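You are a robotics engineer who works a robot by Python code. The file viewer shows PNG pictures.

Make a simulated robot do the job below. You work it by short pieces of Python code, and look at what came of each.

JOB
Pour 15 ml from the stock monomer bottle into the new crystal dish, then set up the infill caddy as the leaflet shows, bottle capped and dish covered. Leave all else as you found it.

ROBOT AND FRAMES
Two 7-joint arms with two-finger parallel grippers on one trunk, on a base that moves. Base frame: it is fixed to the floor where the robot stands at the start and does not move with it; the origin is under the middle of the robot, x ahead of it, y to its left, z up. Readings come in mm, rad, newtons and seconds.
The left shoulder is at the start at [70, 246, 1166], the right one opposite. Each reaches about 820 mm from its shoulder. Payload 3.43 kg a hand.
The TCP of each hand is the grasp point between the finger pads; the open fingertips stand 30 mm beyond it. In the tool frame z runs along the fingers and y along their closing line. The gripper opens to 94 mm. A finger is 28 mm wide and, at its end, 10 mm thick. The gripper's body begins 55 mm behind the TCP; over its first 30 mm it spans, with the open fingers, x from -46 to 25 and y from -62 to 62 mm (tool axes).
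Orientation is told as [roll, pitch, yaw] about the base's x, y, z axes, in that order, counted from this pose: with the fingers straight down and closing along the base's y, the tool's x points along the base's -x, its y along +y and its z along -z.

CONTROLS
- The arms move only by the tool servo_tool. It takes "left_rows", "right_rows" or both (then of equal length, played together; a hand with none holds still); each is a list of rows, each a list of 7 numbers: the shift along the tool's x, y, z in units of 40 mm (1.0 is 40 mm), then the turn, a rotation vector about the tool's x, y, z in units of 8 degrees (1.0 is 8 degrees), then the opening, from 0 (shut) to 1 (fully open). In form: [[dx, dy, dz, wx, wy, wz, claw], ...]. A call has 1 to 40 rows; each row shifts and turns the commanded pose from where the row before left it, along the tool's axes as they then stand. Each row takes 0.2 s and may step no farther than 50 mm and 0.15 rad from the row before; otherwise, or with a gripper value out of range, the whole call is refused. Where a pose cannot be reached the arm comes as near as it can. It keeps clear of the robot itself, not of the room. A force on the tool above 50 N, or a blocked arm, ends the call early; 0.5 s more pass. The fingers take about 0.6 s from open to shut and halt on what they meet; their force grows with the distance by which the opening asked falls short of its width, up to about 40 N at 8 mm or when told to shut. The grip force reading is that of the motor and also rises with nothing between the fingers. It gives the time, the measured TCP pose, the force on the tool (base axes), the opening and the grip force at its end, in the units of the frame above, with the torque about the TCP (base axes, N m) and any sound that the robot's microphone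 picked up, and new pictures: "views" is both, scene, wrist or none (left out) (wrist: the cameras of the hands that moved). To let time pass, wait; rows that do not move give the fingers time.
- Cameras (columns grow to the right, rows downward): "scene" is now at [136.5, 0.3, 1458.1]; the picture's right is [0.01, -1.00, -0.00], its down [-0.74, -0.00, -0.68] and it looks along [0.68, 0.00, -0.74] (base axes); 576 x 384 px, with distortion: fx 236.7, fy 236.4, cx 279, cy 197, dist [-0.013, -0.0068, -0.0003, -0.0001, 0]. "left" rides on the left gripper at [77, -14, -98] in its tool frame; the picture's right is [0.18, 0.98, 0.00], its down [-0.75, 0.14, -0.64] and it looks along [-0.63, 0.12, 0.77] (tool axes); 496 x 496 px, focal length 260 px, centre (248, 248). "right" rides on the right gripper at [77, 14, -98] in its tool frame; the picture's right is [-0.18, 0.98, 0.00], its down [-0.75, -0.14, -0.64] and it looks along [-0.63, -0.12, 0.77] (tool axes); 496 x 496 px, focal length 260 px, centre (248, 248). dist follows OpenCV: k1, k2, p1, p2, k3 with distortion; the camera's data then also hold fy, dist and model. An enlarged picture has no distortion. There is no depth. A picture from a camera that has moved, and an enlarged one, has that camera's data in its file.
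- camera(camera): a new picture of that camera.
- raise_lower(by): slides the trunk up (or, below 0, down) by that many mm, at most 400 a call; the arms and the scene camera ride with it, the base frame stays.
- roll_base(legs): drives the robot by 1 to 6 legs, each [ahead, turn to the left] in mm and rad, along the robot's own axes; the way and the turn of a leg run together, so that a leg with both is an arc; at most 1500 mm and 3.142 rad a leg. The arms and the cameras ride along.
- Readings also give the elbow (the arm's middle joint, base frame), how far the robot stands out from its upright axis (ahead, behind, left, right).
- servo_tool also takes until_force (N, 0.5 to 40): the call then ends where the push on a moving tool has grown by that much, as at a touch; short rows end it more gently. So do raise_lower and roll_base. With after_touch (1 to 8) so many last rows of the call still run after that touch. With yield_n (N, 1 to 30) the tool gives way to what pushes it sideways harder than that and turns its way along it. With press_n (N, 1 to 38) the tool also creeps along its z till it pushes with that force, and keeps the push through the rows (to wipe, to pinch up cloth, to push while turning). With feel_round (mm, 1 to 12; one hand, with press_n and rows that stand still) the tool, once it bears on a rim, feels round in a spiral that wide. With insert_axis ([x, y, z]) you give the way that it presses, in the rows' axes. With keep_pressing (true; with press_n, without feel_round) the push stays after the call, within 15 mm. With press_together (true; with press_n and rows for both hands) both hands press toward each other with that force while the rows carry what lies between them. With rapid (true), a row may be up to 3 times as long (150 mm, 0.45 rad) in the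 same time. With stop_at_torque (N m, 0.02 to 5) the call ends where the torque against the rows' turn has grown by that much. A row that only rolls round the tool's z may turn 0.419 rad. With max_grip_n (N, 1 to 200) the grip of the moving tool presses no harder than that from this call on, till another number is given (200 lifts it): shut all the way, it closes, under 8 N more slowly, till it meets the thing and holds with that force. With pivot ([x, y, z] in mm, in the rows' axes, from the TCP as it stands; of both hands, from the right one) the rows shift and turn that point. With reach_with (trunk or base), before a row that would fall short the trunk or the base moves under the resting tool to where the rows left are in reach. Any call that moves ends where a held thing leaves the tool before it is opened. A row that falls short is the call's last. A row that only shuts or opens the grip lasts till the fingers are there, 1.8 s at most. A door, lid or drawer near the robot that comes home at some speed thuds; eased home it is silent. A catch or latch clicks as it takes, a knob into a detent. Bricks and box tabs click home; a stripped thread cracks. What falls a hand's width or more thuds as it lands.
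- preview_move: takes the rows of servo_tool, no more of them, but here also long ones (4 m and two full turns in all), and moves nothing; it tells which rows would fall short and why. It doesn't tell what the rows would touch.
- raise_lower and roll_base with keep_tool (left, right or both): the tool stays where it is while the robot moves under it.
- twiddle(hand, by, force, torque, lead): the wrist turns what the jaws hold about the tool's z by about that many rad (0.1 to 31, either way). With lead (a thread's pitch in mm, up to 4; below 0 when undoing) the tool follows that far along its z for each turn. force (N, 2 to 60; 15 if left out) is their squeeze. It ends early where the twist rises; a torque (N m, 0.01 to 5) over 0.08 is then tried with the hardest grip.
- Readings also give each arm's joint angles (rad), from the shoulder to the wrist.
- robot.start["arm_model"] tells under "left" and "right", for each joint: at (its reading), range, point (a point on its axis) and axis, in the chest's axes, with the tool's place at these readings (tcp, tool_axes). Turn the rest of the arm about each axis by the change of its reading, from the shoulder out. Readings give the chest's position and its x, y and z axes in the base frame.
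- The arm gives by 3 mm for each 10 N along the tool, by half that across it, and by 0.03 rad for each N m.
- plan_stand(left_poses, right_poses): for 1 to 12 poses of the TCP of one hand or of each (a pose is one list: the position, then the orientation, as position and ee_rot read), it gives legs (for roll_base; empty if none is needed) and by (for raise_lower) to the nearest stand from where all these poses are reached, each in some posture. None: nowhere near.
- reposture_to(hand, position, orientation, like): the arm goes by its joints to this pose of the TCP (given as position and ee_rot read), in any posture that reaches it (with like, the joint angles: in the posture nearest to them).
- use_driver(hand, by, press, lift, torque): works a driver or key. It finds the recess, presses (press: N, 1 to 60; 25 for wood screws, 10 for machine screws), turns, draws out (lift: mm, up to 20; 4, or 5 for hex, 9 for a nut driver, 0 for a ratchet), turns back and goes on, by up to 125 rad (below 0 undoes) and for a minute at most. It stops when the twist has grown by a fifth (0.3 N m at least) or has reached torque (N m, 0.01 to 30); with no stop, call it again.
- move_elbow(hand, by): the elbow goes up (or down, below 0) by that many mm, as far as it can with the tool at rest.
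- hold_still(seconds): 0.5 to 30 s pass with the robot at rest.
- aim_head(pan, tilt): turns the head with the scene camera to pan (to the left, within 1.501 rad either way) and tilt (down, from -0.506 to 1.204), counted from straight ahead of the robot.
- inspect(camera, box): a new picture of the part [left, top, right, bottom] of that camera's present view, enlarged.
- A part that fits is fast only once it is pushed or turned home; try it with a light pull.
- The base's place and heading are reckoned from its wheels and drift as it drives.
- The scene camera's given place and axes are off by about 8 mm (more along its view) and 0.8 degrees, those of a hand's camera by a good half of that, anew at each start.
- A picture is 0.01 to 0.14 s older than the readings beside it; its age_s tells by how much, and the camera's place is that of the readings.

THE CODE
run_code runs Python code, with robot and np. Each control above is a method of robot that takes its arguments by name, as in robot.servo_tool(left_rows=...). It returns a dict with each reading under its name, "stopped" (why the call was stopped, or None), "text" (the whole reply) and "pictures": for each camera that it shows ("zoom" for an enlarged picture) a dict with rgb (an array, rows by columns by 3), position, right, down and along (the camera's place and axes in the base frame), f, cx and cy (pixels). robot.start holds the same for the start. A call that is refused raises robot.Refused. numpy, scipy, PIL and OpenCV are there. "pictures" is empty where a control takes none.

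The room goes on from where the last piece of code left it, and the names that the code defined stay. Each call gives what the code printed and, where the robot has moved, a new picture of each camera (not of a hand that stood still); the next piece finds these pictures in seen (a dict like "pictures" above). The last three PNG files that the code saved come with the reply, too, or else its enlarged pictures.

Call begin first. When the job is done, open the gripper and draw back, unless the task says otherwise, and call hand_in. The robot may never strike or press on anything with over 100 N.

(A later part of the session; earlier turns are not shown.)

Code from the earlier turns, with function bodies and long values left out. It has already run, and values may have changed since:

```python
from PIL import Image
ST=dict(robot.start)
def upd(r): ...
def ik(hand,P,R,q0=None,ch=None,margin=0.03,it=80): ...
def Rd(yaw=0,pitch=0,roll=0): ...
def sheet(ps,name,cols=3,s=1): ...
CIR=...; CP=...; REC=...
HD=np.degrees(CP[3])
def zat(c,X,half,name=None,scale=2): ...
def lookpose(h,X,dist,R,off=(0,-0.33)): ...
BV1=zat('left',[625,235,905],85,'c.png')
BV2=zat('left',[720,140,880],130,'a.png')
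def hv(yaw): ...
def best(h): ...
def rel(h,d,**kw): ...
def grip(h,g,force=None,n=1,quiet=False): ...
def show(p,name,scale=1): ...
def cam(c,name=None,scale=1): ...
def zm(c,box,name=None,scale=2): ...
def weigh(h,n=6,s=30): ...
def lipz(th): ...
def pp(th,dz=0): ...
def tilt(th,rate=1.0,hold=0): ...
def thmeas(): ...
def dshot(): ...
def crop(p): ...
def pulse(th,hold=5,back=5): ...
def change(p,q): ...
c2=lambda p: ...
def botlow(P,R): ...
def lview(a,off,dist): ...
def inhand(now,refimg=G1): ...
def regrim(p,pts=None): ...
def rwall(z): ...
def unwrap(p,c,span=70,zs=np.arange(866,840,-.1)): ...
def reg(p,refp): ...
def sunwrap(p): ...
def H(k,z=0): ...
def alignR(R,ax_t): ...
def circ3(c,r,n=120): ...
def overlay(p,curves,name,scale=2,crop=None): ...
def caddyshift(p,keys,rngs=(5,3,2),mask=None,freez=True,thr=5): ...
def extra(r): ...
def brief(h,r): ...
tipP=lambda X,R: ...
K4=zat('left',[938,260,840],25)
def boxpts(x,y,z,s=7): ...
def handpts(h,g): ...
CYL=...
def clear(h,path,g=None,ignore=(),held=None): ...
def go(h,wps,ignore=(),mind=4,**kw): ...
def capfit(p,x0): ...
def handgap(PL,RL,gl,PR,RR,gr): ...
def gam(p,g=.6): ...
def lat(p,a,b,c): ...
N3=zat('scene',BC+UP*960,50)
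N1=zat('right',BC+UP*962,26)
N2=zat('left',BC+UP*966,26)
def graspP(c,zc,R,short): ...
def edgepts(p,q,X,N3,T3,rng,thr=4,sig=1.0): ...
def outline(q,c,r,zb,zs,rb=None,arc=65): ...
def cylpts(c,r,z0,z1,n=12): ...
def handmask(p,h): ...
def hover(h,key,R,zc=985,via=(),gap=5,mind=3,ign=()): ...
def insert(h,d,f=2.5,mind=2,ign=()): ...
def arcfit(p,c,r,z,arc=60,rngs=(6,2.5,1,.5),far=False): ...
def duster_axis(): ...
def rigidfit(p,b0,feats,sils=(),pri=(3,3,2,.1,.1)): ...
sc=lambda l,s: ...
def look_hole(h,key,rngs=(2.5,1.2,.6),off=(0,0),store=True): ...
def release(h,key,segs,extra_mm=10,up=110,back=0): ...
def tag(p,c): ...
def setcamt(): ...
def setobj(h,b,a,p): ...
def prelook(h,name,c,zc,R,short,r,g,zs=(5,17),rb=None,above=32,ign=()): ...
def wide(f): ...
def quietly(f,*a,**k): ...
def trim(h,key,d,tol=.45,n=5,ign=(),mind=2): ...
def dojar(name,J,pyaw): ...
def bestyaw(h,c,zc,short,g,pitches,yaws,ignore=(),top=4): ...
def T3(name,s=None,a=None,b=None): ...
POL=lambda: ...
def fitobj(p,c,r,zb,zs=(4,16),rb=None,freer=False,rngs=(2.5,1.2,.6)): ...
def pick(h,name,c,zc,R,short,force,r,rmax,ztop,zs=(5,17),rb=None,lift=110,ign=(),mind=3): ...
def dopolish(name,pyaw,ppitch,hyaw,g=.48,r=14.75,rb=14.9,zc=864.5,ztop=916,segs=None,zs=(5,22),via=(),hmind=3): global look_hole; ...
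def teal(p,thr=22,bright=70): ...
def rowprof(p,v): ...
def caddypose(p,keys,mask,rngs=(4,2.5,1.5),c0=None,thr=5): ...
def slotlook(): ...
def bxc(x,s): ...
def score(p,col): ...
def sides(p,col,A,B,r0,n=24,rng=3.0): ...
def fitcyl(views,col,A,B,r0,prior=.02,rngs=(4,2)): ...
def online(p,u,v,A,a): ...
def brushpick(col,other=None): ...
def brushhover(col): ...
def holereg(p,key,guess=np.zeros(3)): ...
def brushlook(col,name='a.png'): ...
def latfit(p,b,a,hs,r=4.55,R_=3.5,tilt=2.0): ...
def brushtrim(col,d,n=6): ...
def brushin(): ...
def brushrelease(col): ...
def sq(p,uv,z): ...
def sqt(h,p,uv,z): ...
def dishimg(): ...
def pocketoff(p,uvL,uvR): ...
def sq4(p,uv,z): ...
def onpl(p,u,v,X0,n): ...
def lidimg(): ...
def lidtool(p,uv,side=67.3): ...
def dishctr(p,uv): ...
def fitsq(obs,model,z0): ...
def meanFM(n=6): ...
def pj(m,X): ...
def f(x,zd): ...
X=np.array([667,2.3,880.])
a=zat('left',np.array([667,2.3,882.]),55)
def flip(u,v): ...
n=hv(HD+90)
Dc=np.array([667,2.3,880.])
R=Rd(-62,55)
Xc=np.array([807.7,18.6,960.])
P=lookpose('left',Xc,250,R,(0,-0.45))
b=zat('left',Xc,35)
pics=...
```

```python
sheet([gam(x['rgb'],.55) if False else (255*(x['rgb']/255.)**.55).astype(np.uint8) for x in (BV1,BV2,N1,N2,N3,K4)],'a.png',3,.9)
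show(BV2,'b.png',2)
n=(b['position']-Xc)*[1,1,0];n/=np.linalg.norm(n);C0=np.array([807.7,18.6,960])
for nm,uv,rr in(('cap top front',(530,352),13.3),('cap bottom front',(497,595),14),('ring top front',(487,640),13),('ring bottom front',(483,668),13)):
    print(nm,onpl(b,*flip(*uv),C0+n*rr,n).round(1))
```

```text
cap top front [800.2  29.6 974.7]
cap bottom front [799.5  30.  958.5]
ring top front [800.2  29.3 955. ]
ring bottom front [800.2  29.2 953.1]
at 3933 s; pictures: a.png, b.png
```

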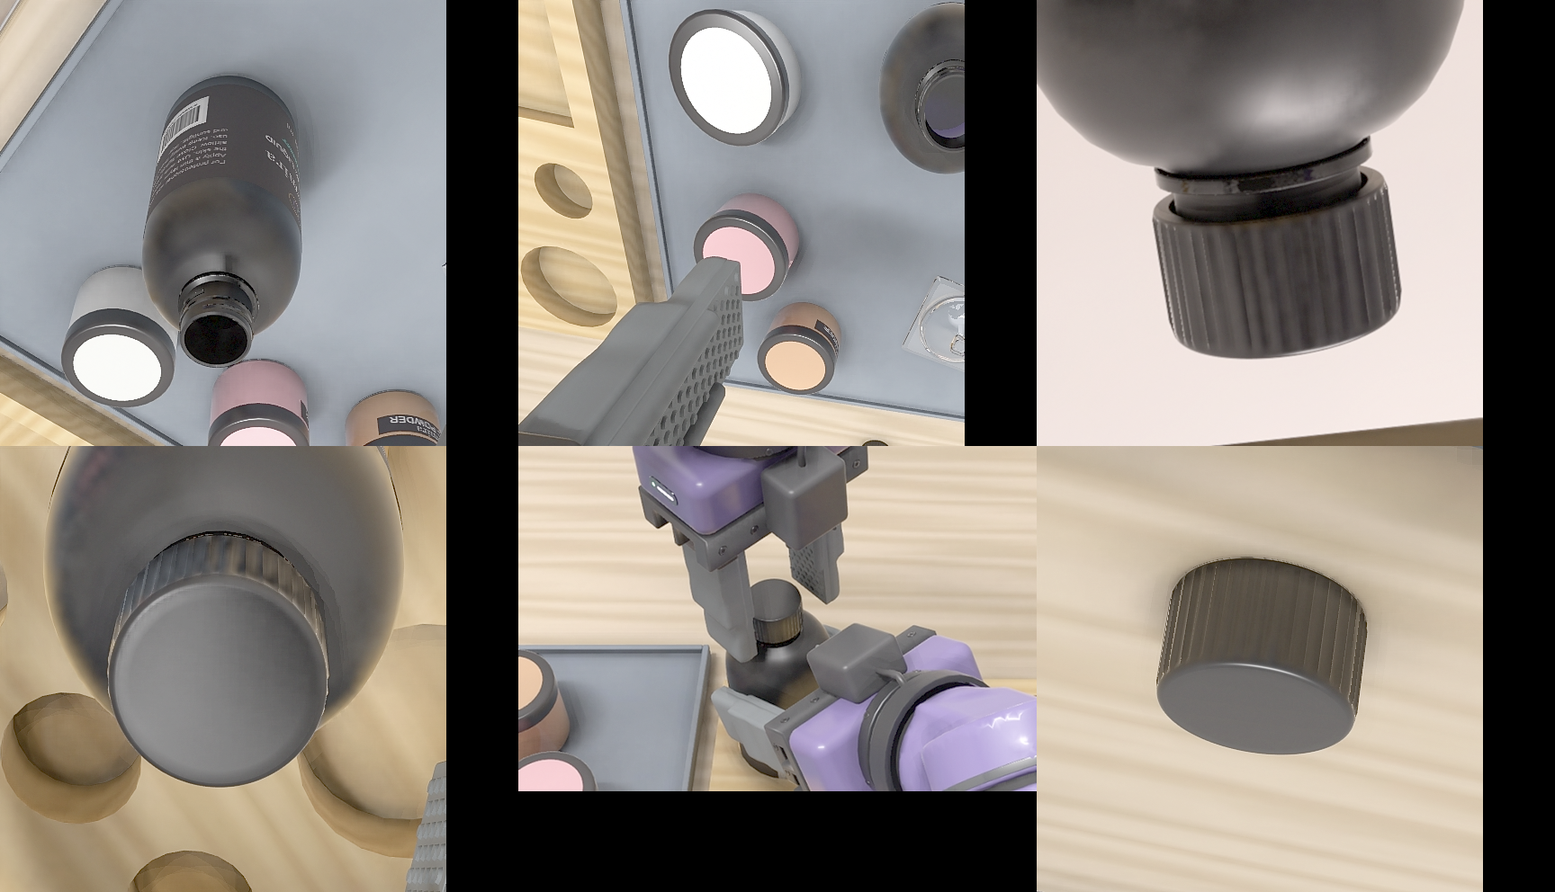

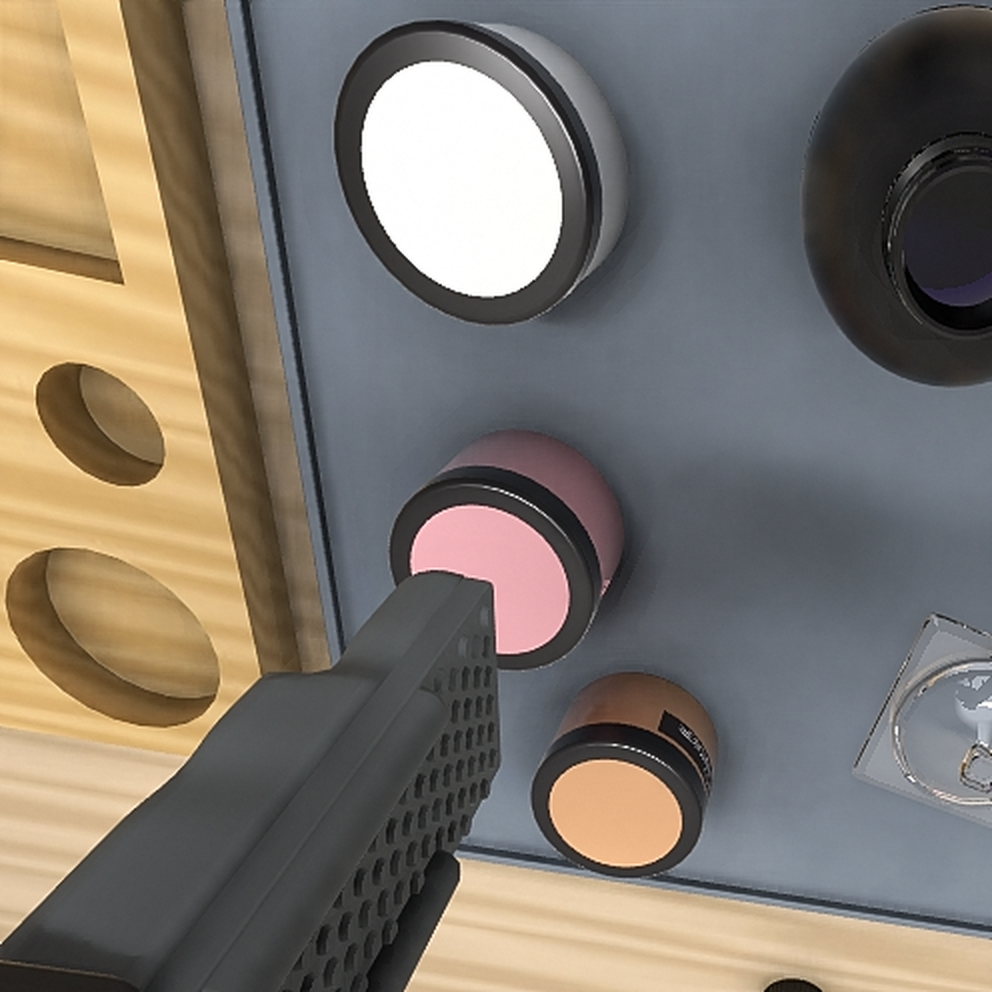

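```python
im=Image.fromarray((255*(BV1['rgb']/255.)**.5).astype(np.uint8)).crop((178,290,302,414)).resize((992,992),Image.LANCZOS);im.save('a.png')
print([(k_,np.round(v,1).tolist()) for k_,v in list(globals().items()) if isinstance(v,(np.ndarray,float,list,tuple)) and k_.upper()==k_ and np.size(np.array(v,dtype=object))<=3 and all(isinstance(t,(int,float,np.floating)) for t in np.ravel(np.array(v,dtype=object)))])
```

```text
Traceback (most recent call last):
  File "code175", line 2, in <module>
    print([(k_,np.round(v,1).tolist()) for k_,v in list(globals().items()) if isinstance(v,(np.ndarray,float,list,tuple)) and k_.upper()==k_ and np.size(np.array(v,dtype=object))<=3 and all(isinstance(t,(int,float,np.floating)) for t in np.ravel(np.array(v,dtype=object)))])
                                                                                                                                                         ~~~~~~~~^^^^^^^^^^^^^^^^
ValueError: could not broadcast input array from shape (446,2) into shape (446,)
at 3933 s; pictures: a.png
```

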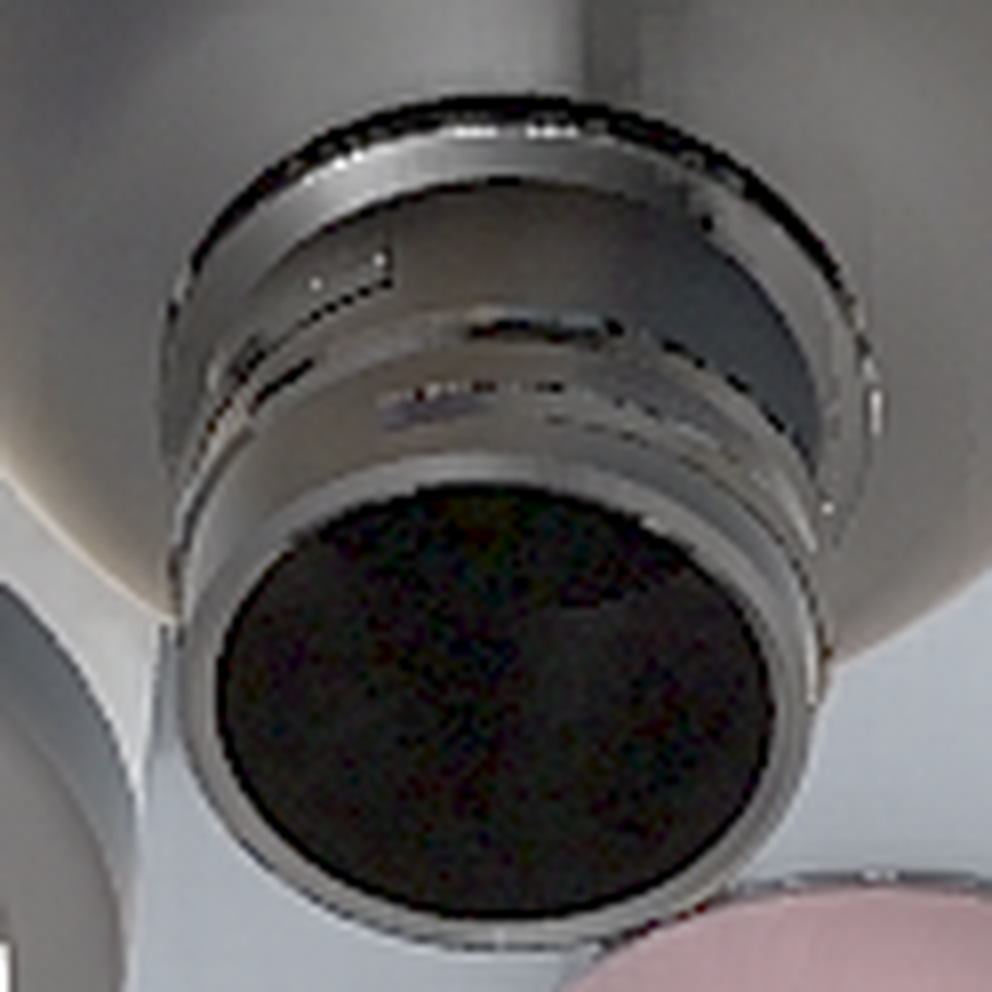

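```python
go('left',[(np.array([680,220,1080.]),Rd(-40,30)),(np.array([620,330,1100.]),Rd(HD,0))],v=18,quiet=True)
R=Rd(HD,55);P=np.array([850,-405,990.])
go('right',[(np.array([740,-450,1060.]),Rd(HD,30)),(P,R)],v=16,g=1)
p=cam('right');Image.fromarray(p['rgb'][::-1,::-1]).resize((992,992),Image.LANCZOS).save('a.png')
```

```text
right P=[ 849.7 -404.2  990.5] rpy=[ -0.5 -55.2   4.1] F=[ 0.   0.7 -0.2] M=[-0.03 -0.02  0.02] w=94.0 gf=0.0
at 3943 s; pictures: scene, right, left, a.png
```

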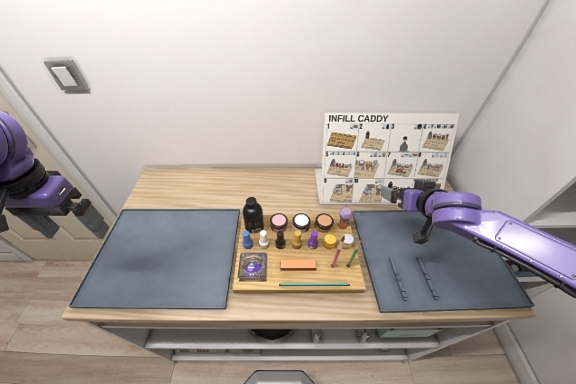

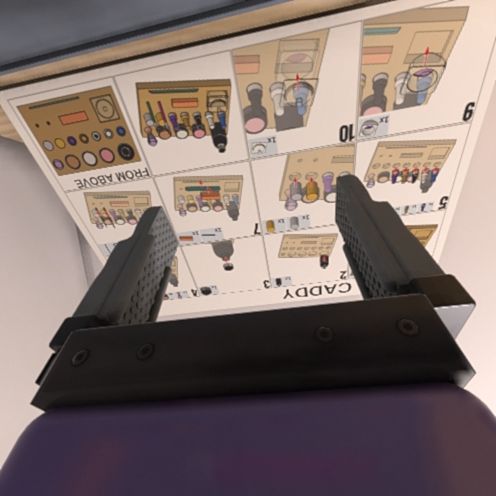

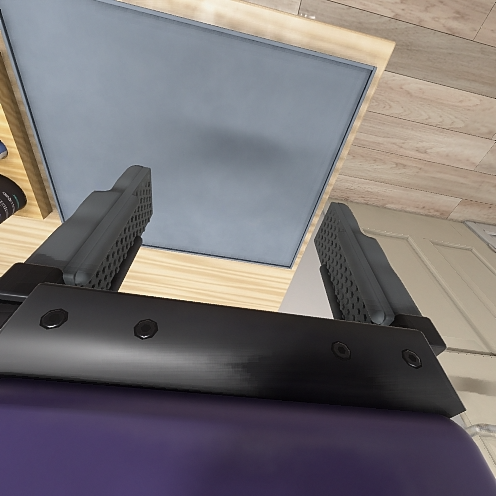

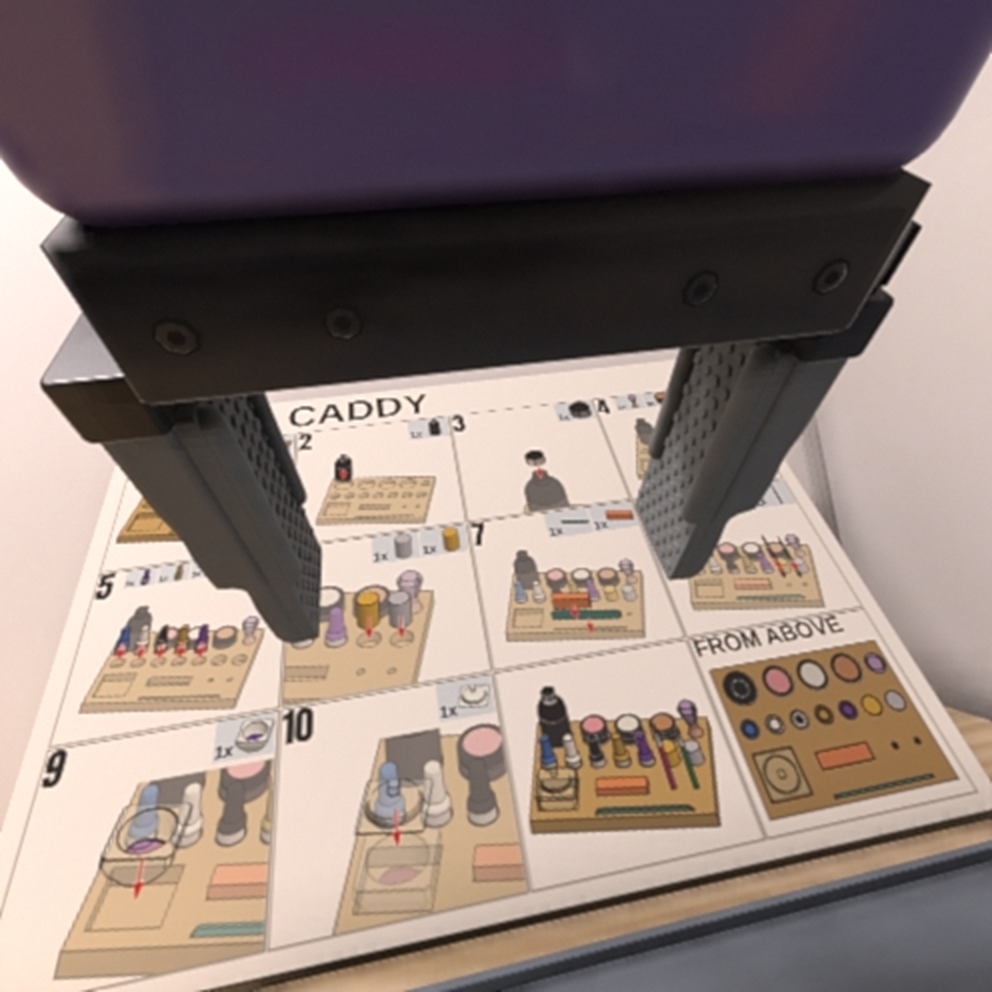

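```python
a=zm('right',[180,85,263,168]);a2=zm('right',[185,215,268,298]);a3=zm('right',[128,62,240,174])
gm=lambda x:(255*(x[::-1,::-1]/255.)**.6).astype(np.uint8)
Image.fromarray(gm(a['rgb'])).crop((165,60,345,240)).resize((992,992),Image.BICUBIC).save('a.png')
Image.fromarray(gm(a2['rgb'])).crop((125,130,365,370)).resize((992,992),Image.BICUBIC).save('b.png')
Image.fromarray(gm(a3['rgb'])).resize((1240,1240),Image.BICUBIC).save('c.png')
```

```text
at 3943 s; pictures: a.png, b.png, c.png
```

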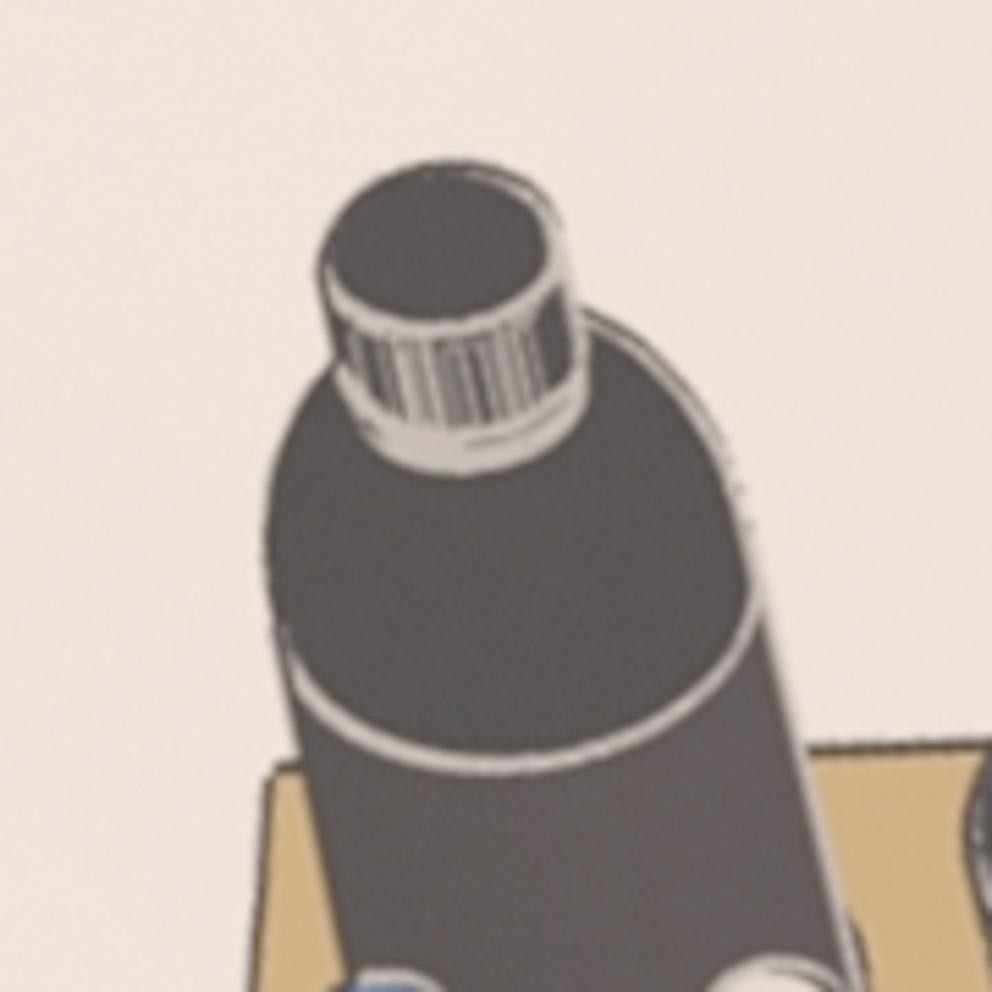

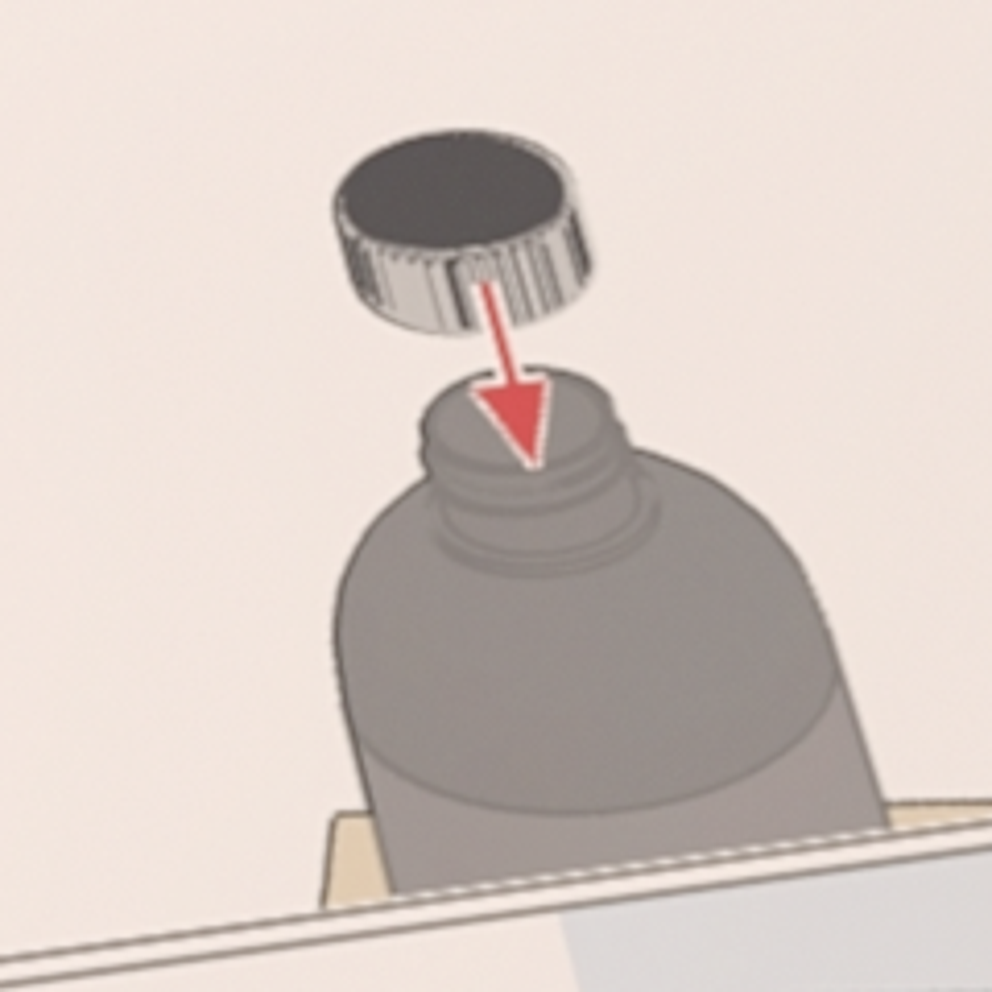

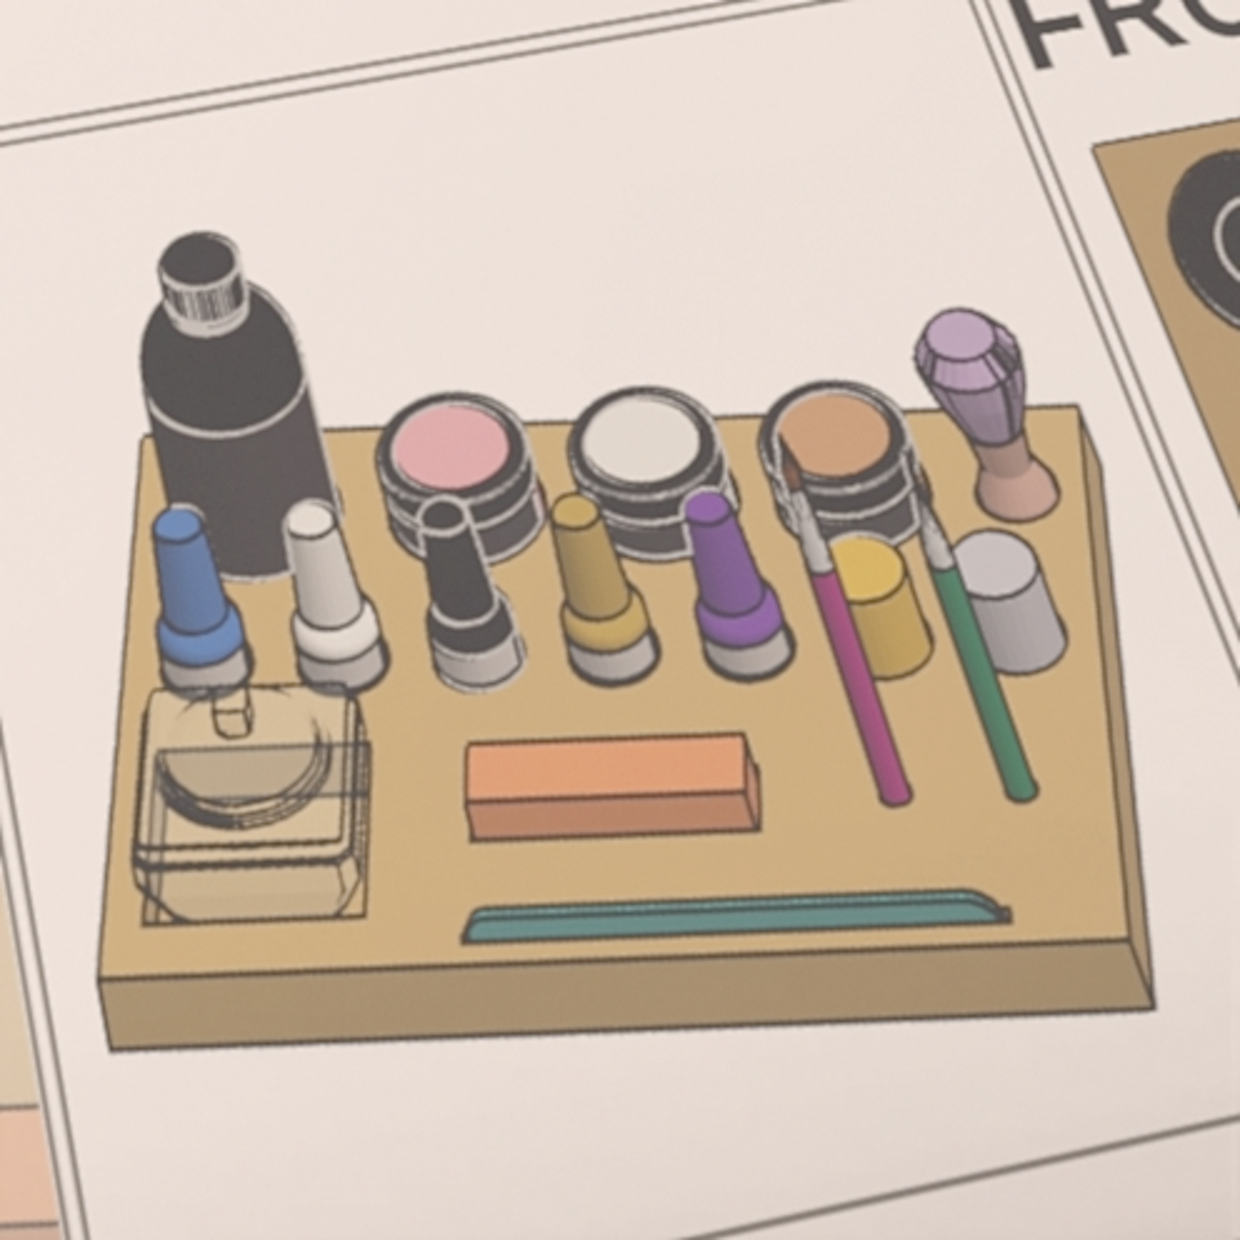

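```python
go('right',[(np.array([740,-450,1060.]),Rd(HD,30)),(np.array([630,-480,1100.]),Rd(HD,0))],v=18,quiet=True)
upd(robot.hold_still(seconds=5))
a=zm('scene',[220,186,385,296],'a.png',2)
b=zm('scene',[55,155,305,322],'b.png',2)
c_=zm('scene',[290,155,540,322],'c.png',2)
print(caddypose(a,list(CIR)+list(REC),np.zeros(a['rgb'].shape[:2],np.uint8),c0=CP[:3]))
print(brief('left',ST));print(brief('right',ST))
```

```text
(array([ 0.28,  0.08, -1.  , -0.  ]), 277, np.float64(0.19))
left P=[ 619.5  329.2 1099. ] rpy=[-0.2  0.3  3.6] F=[-0.03 -0.03 -0.02] M=[ 0.    0.   -0.03] w=94.1 gf=0.0
right P=[ 629.8 -479.2 1100.2] rpy=[ 0.1 -0.1  3.6] F=[ 0.01  0.   -0.06] M=[ 0.01  0.01 -0.02] w=94.0 gf=0.1
at 3953 s; pictures: scene, right, a.png, b.png, c.png
```

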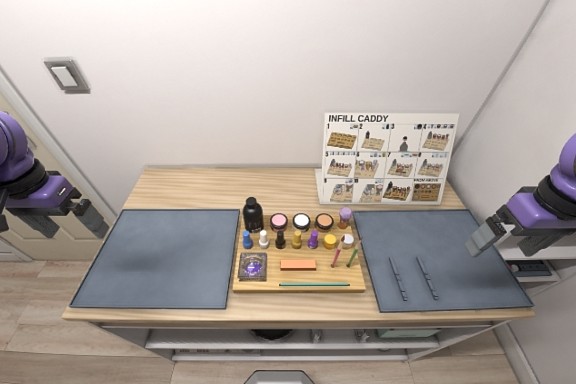

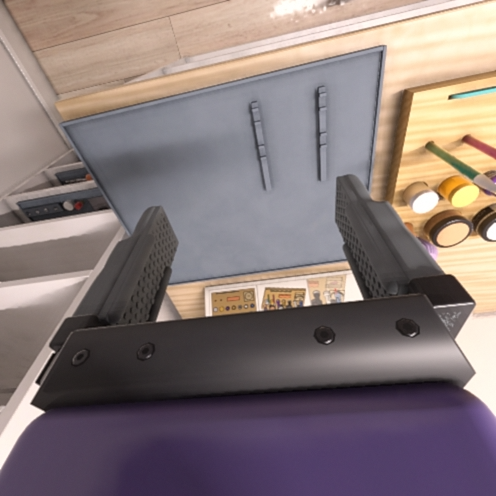

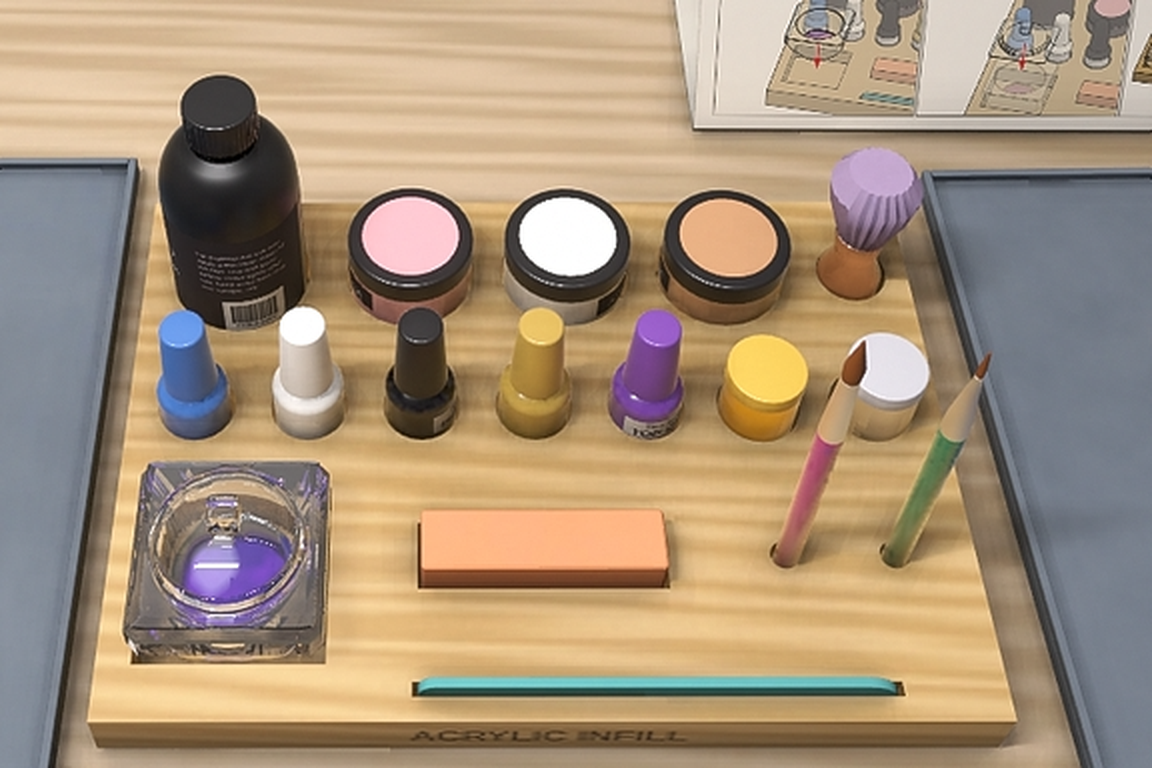

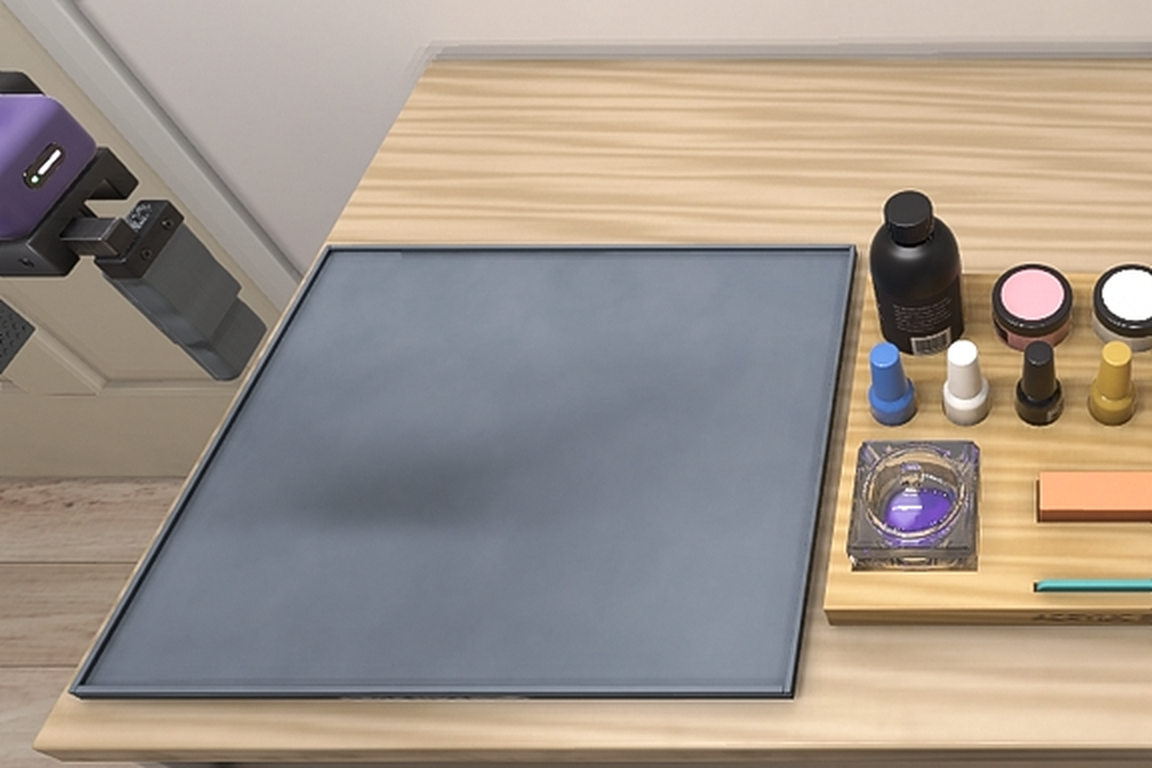

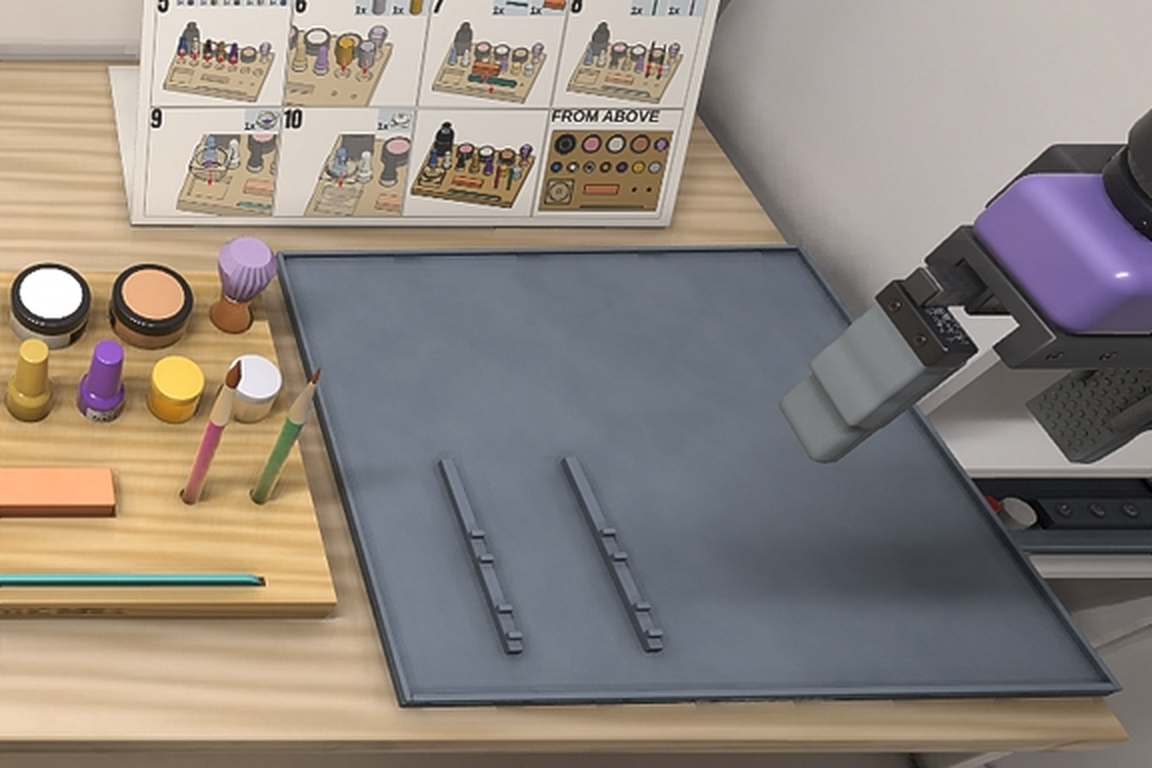

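Request:
hand_in()

```text
Handed in.
```

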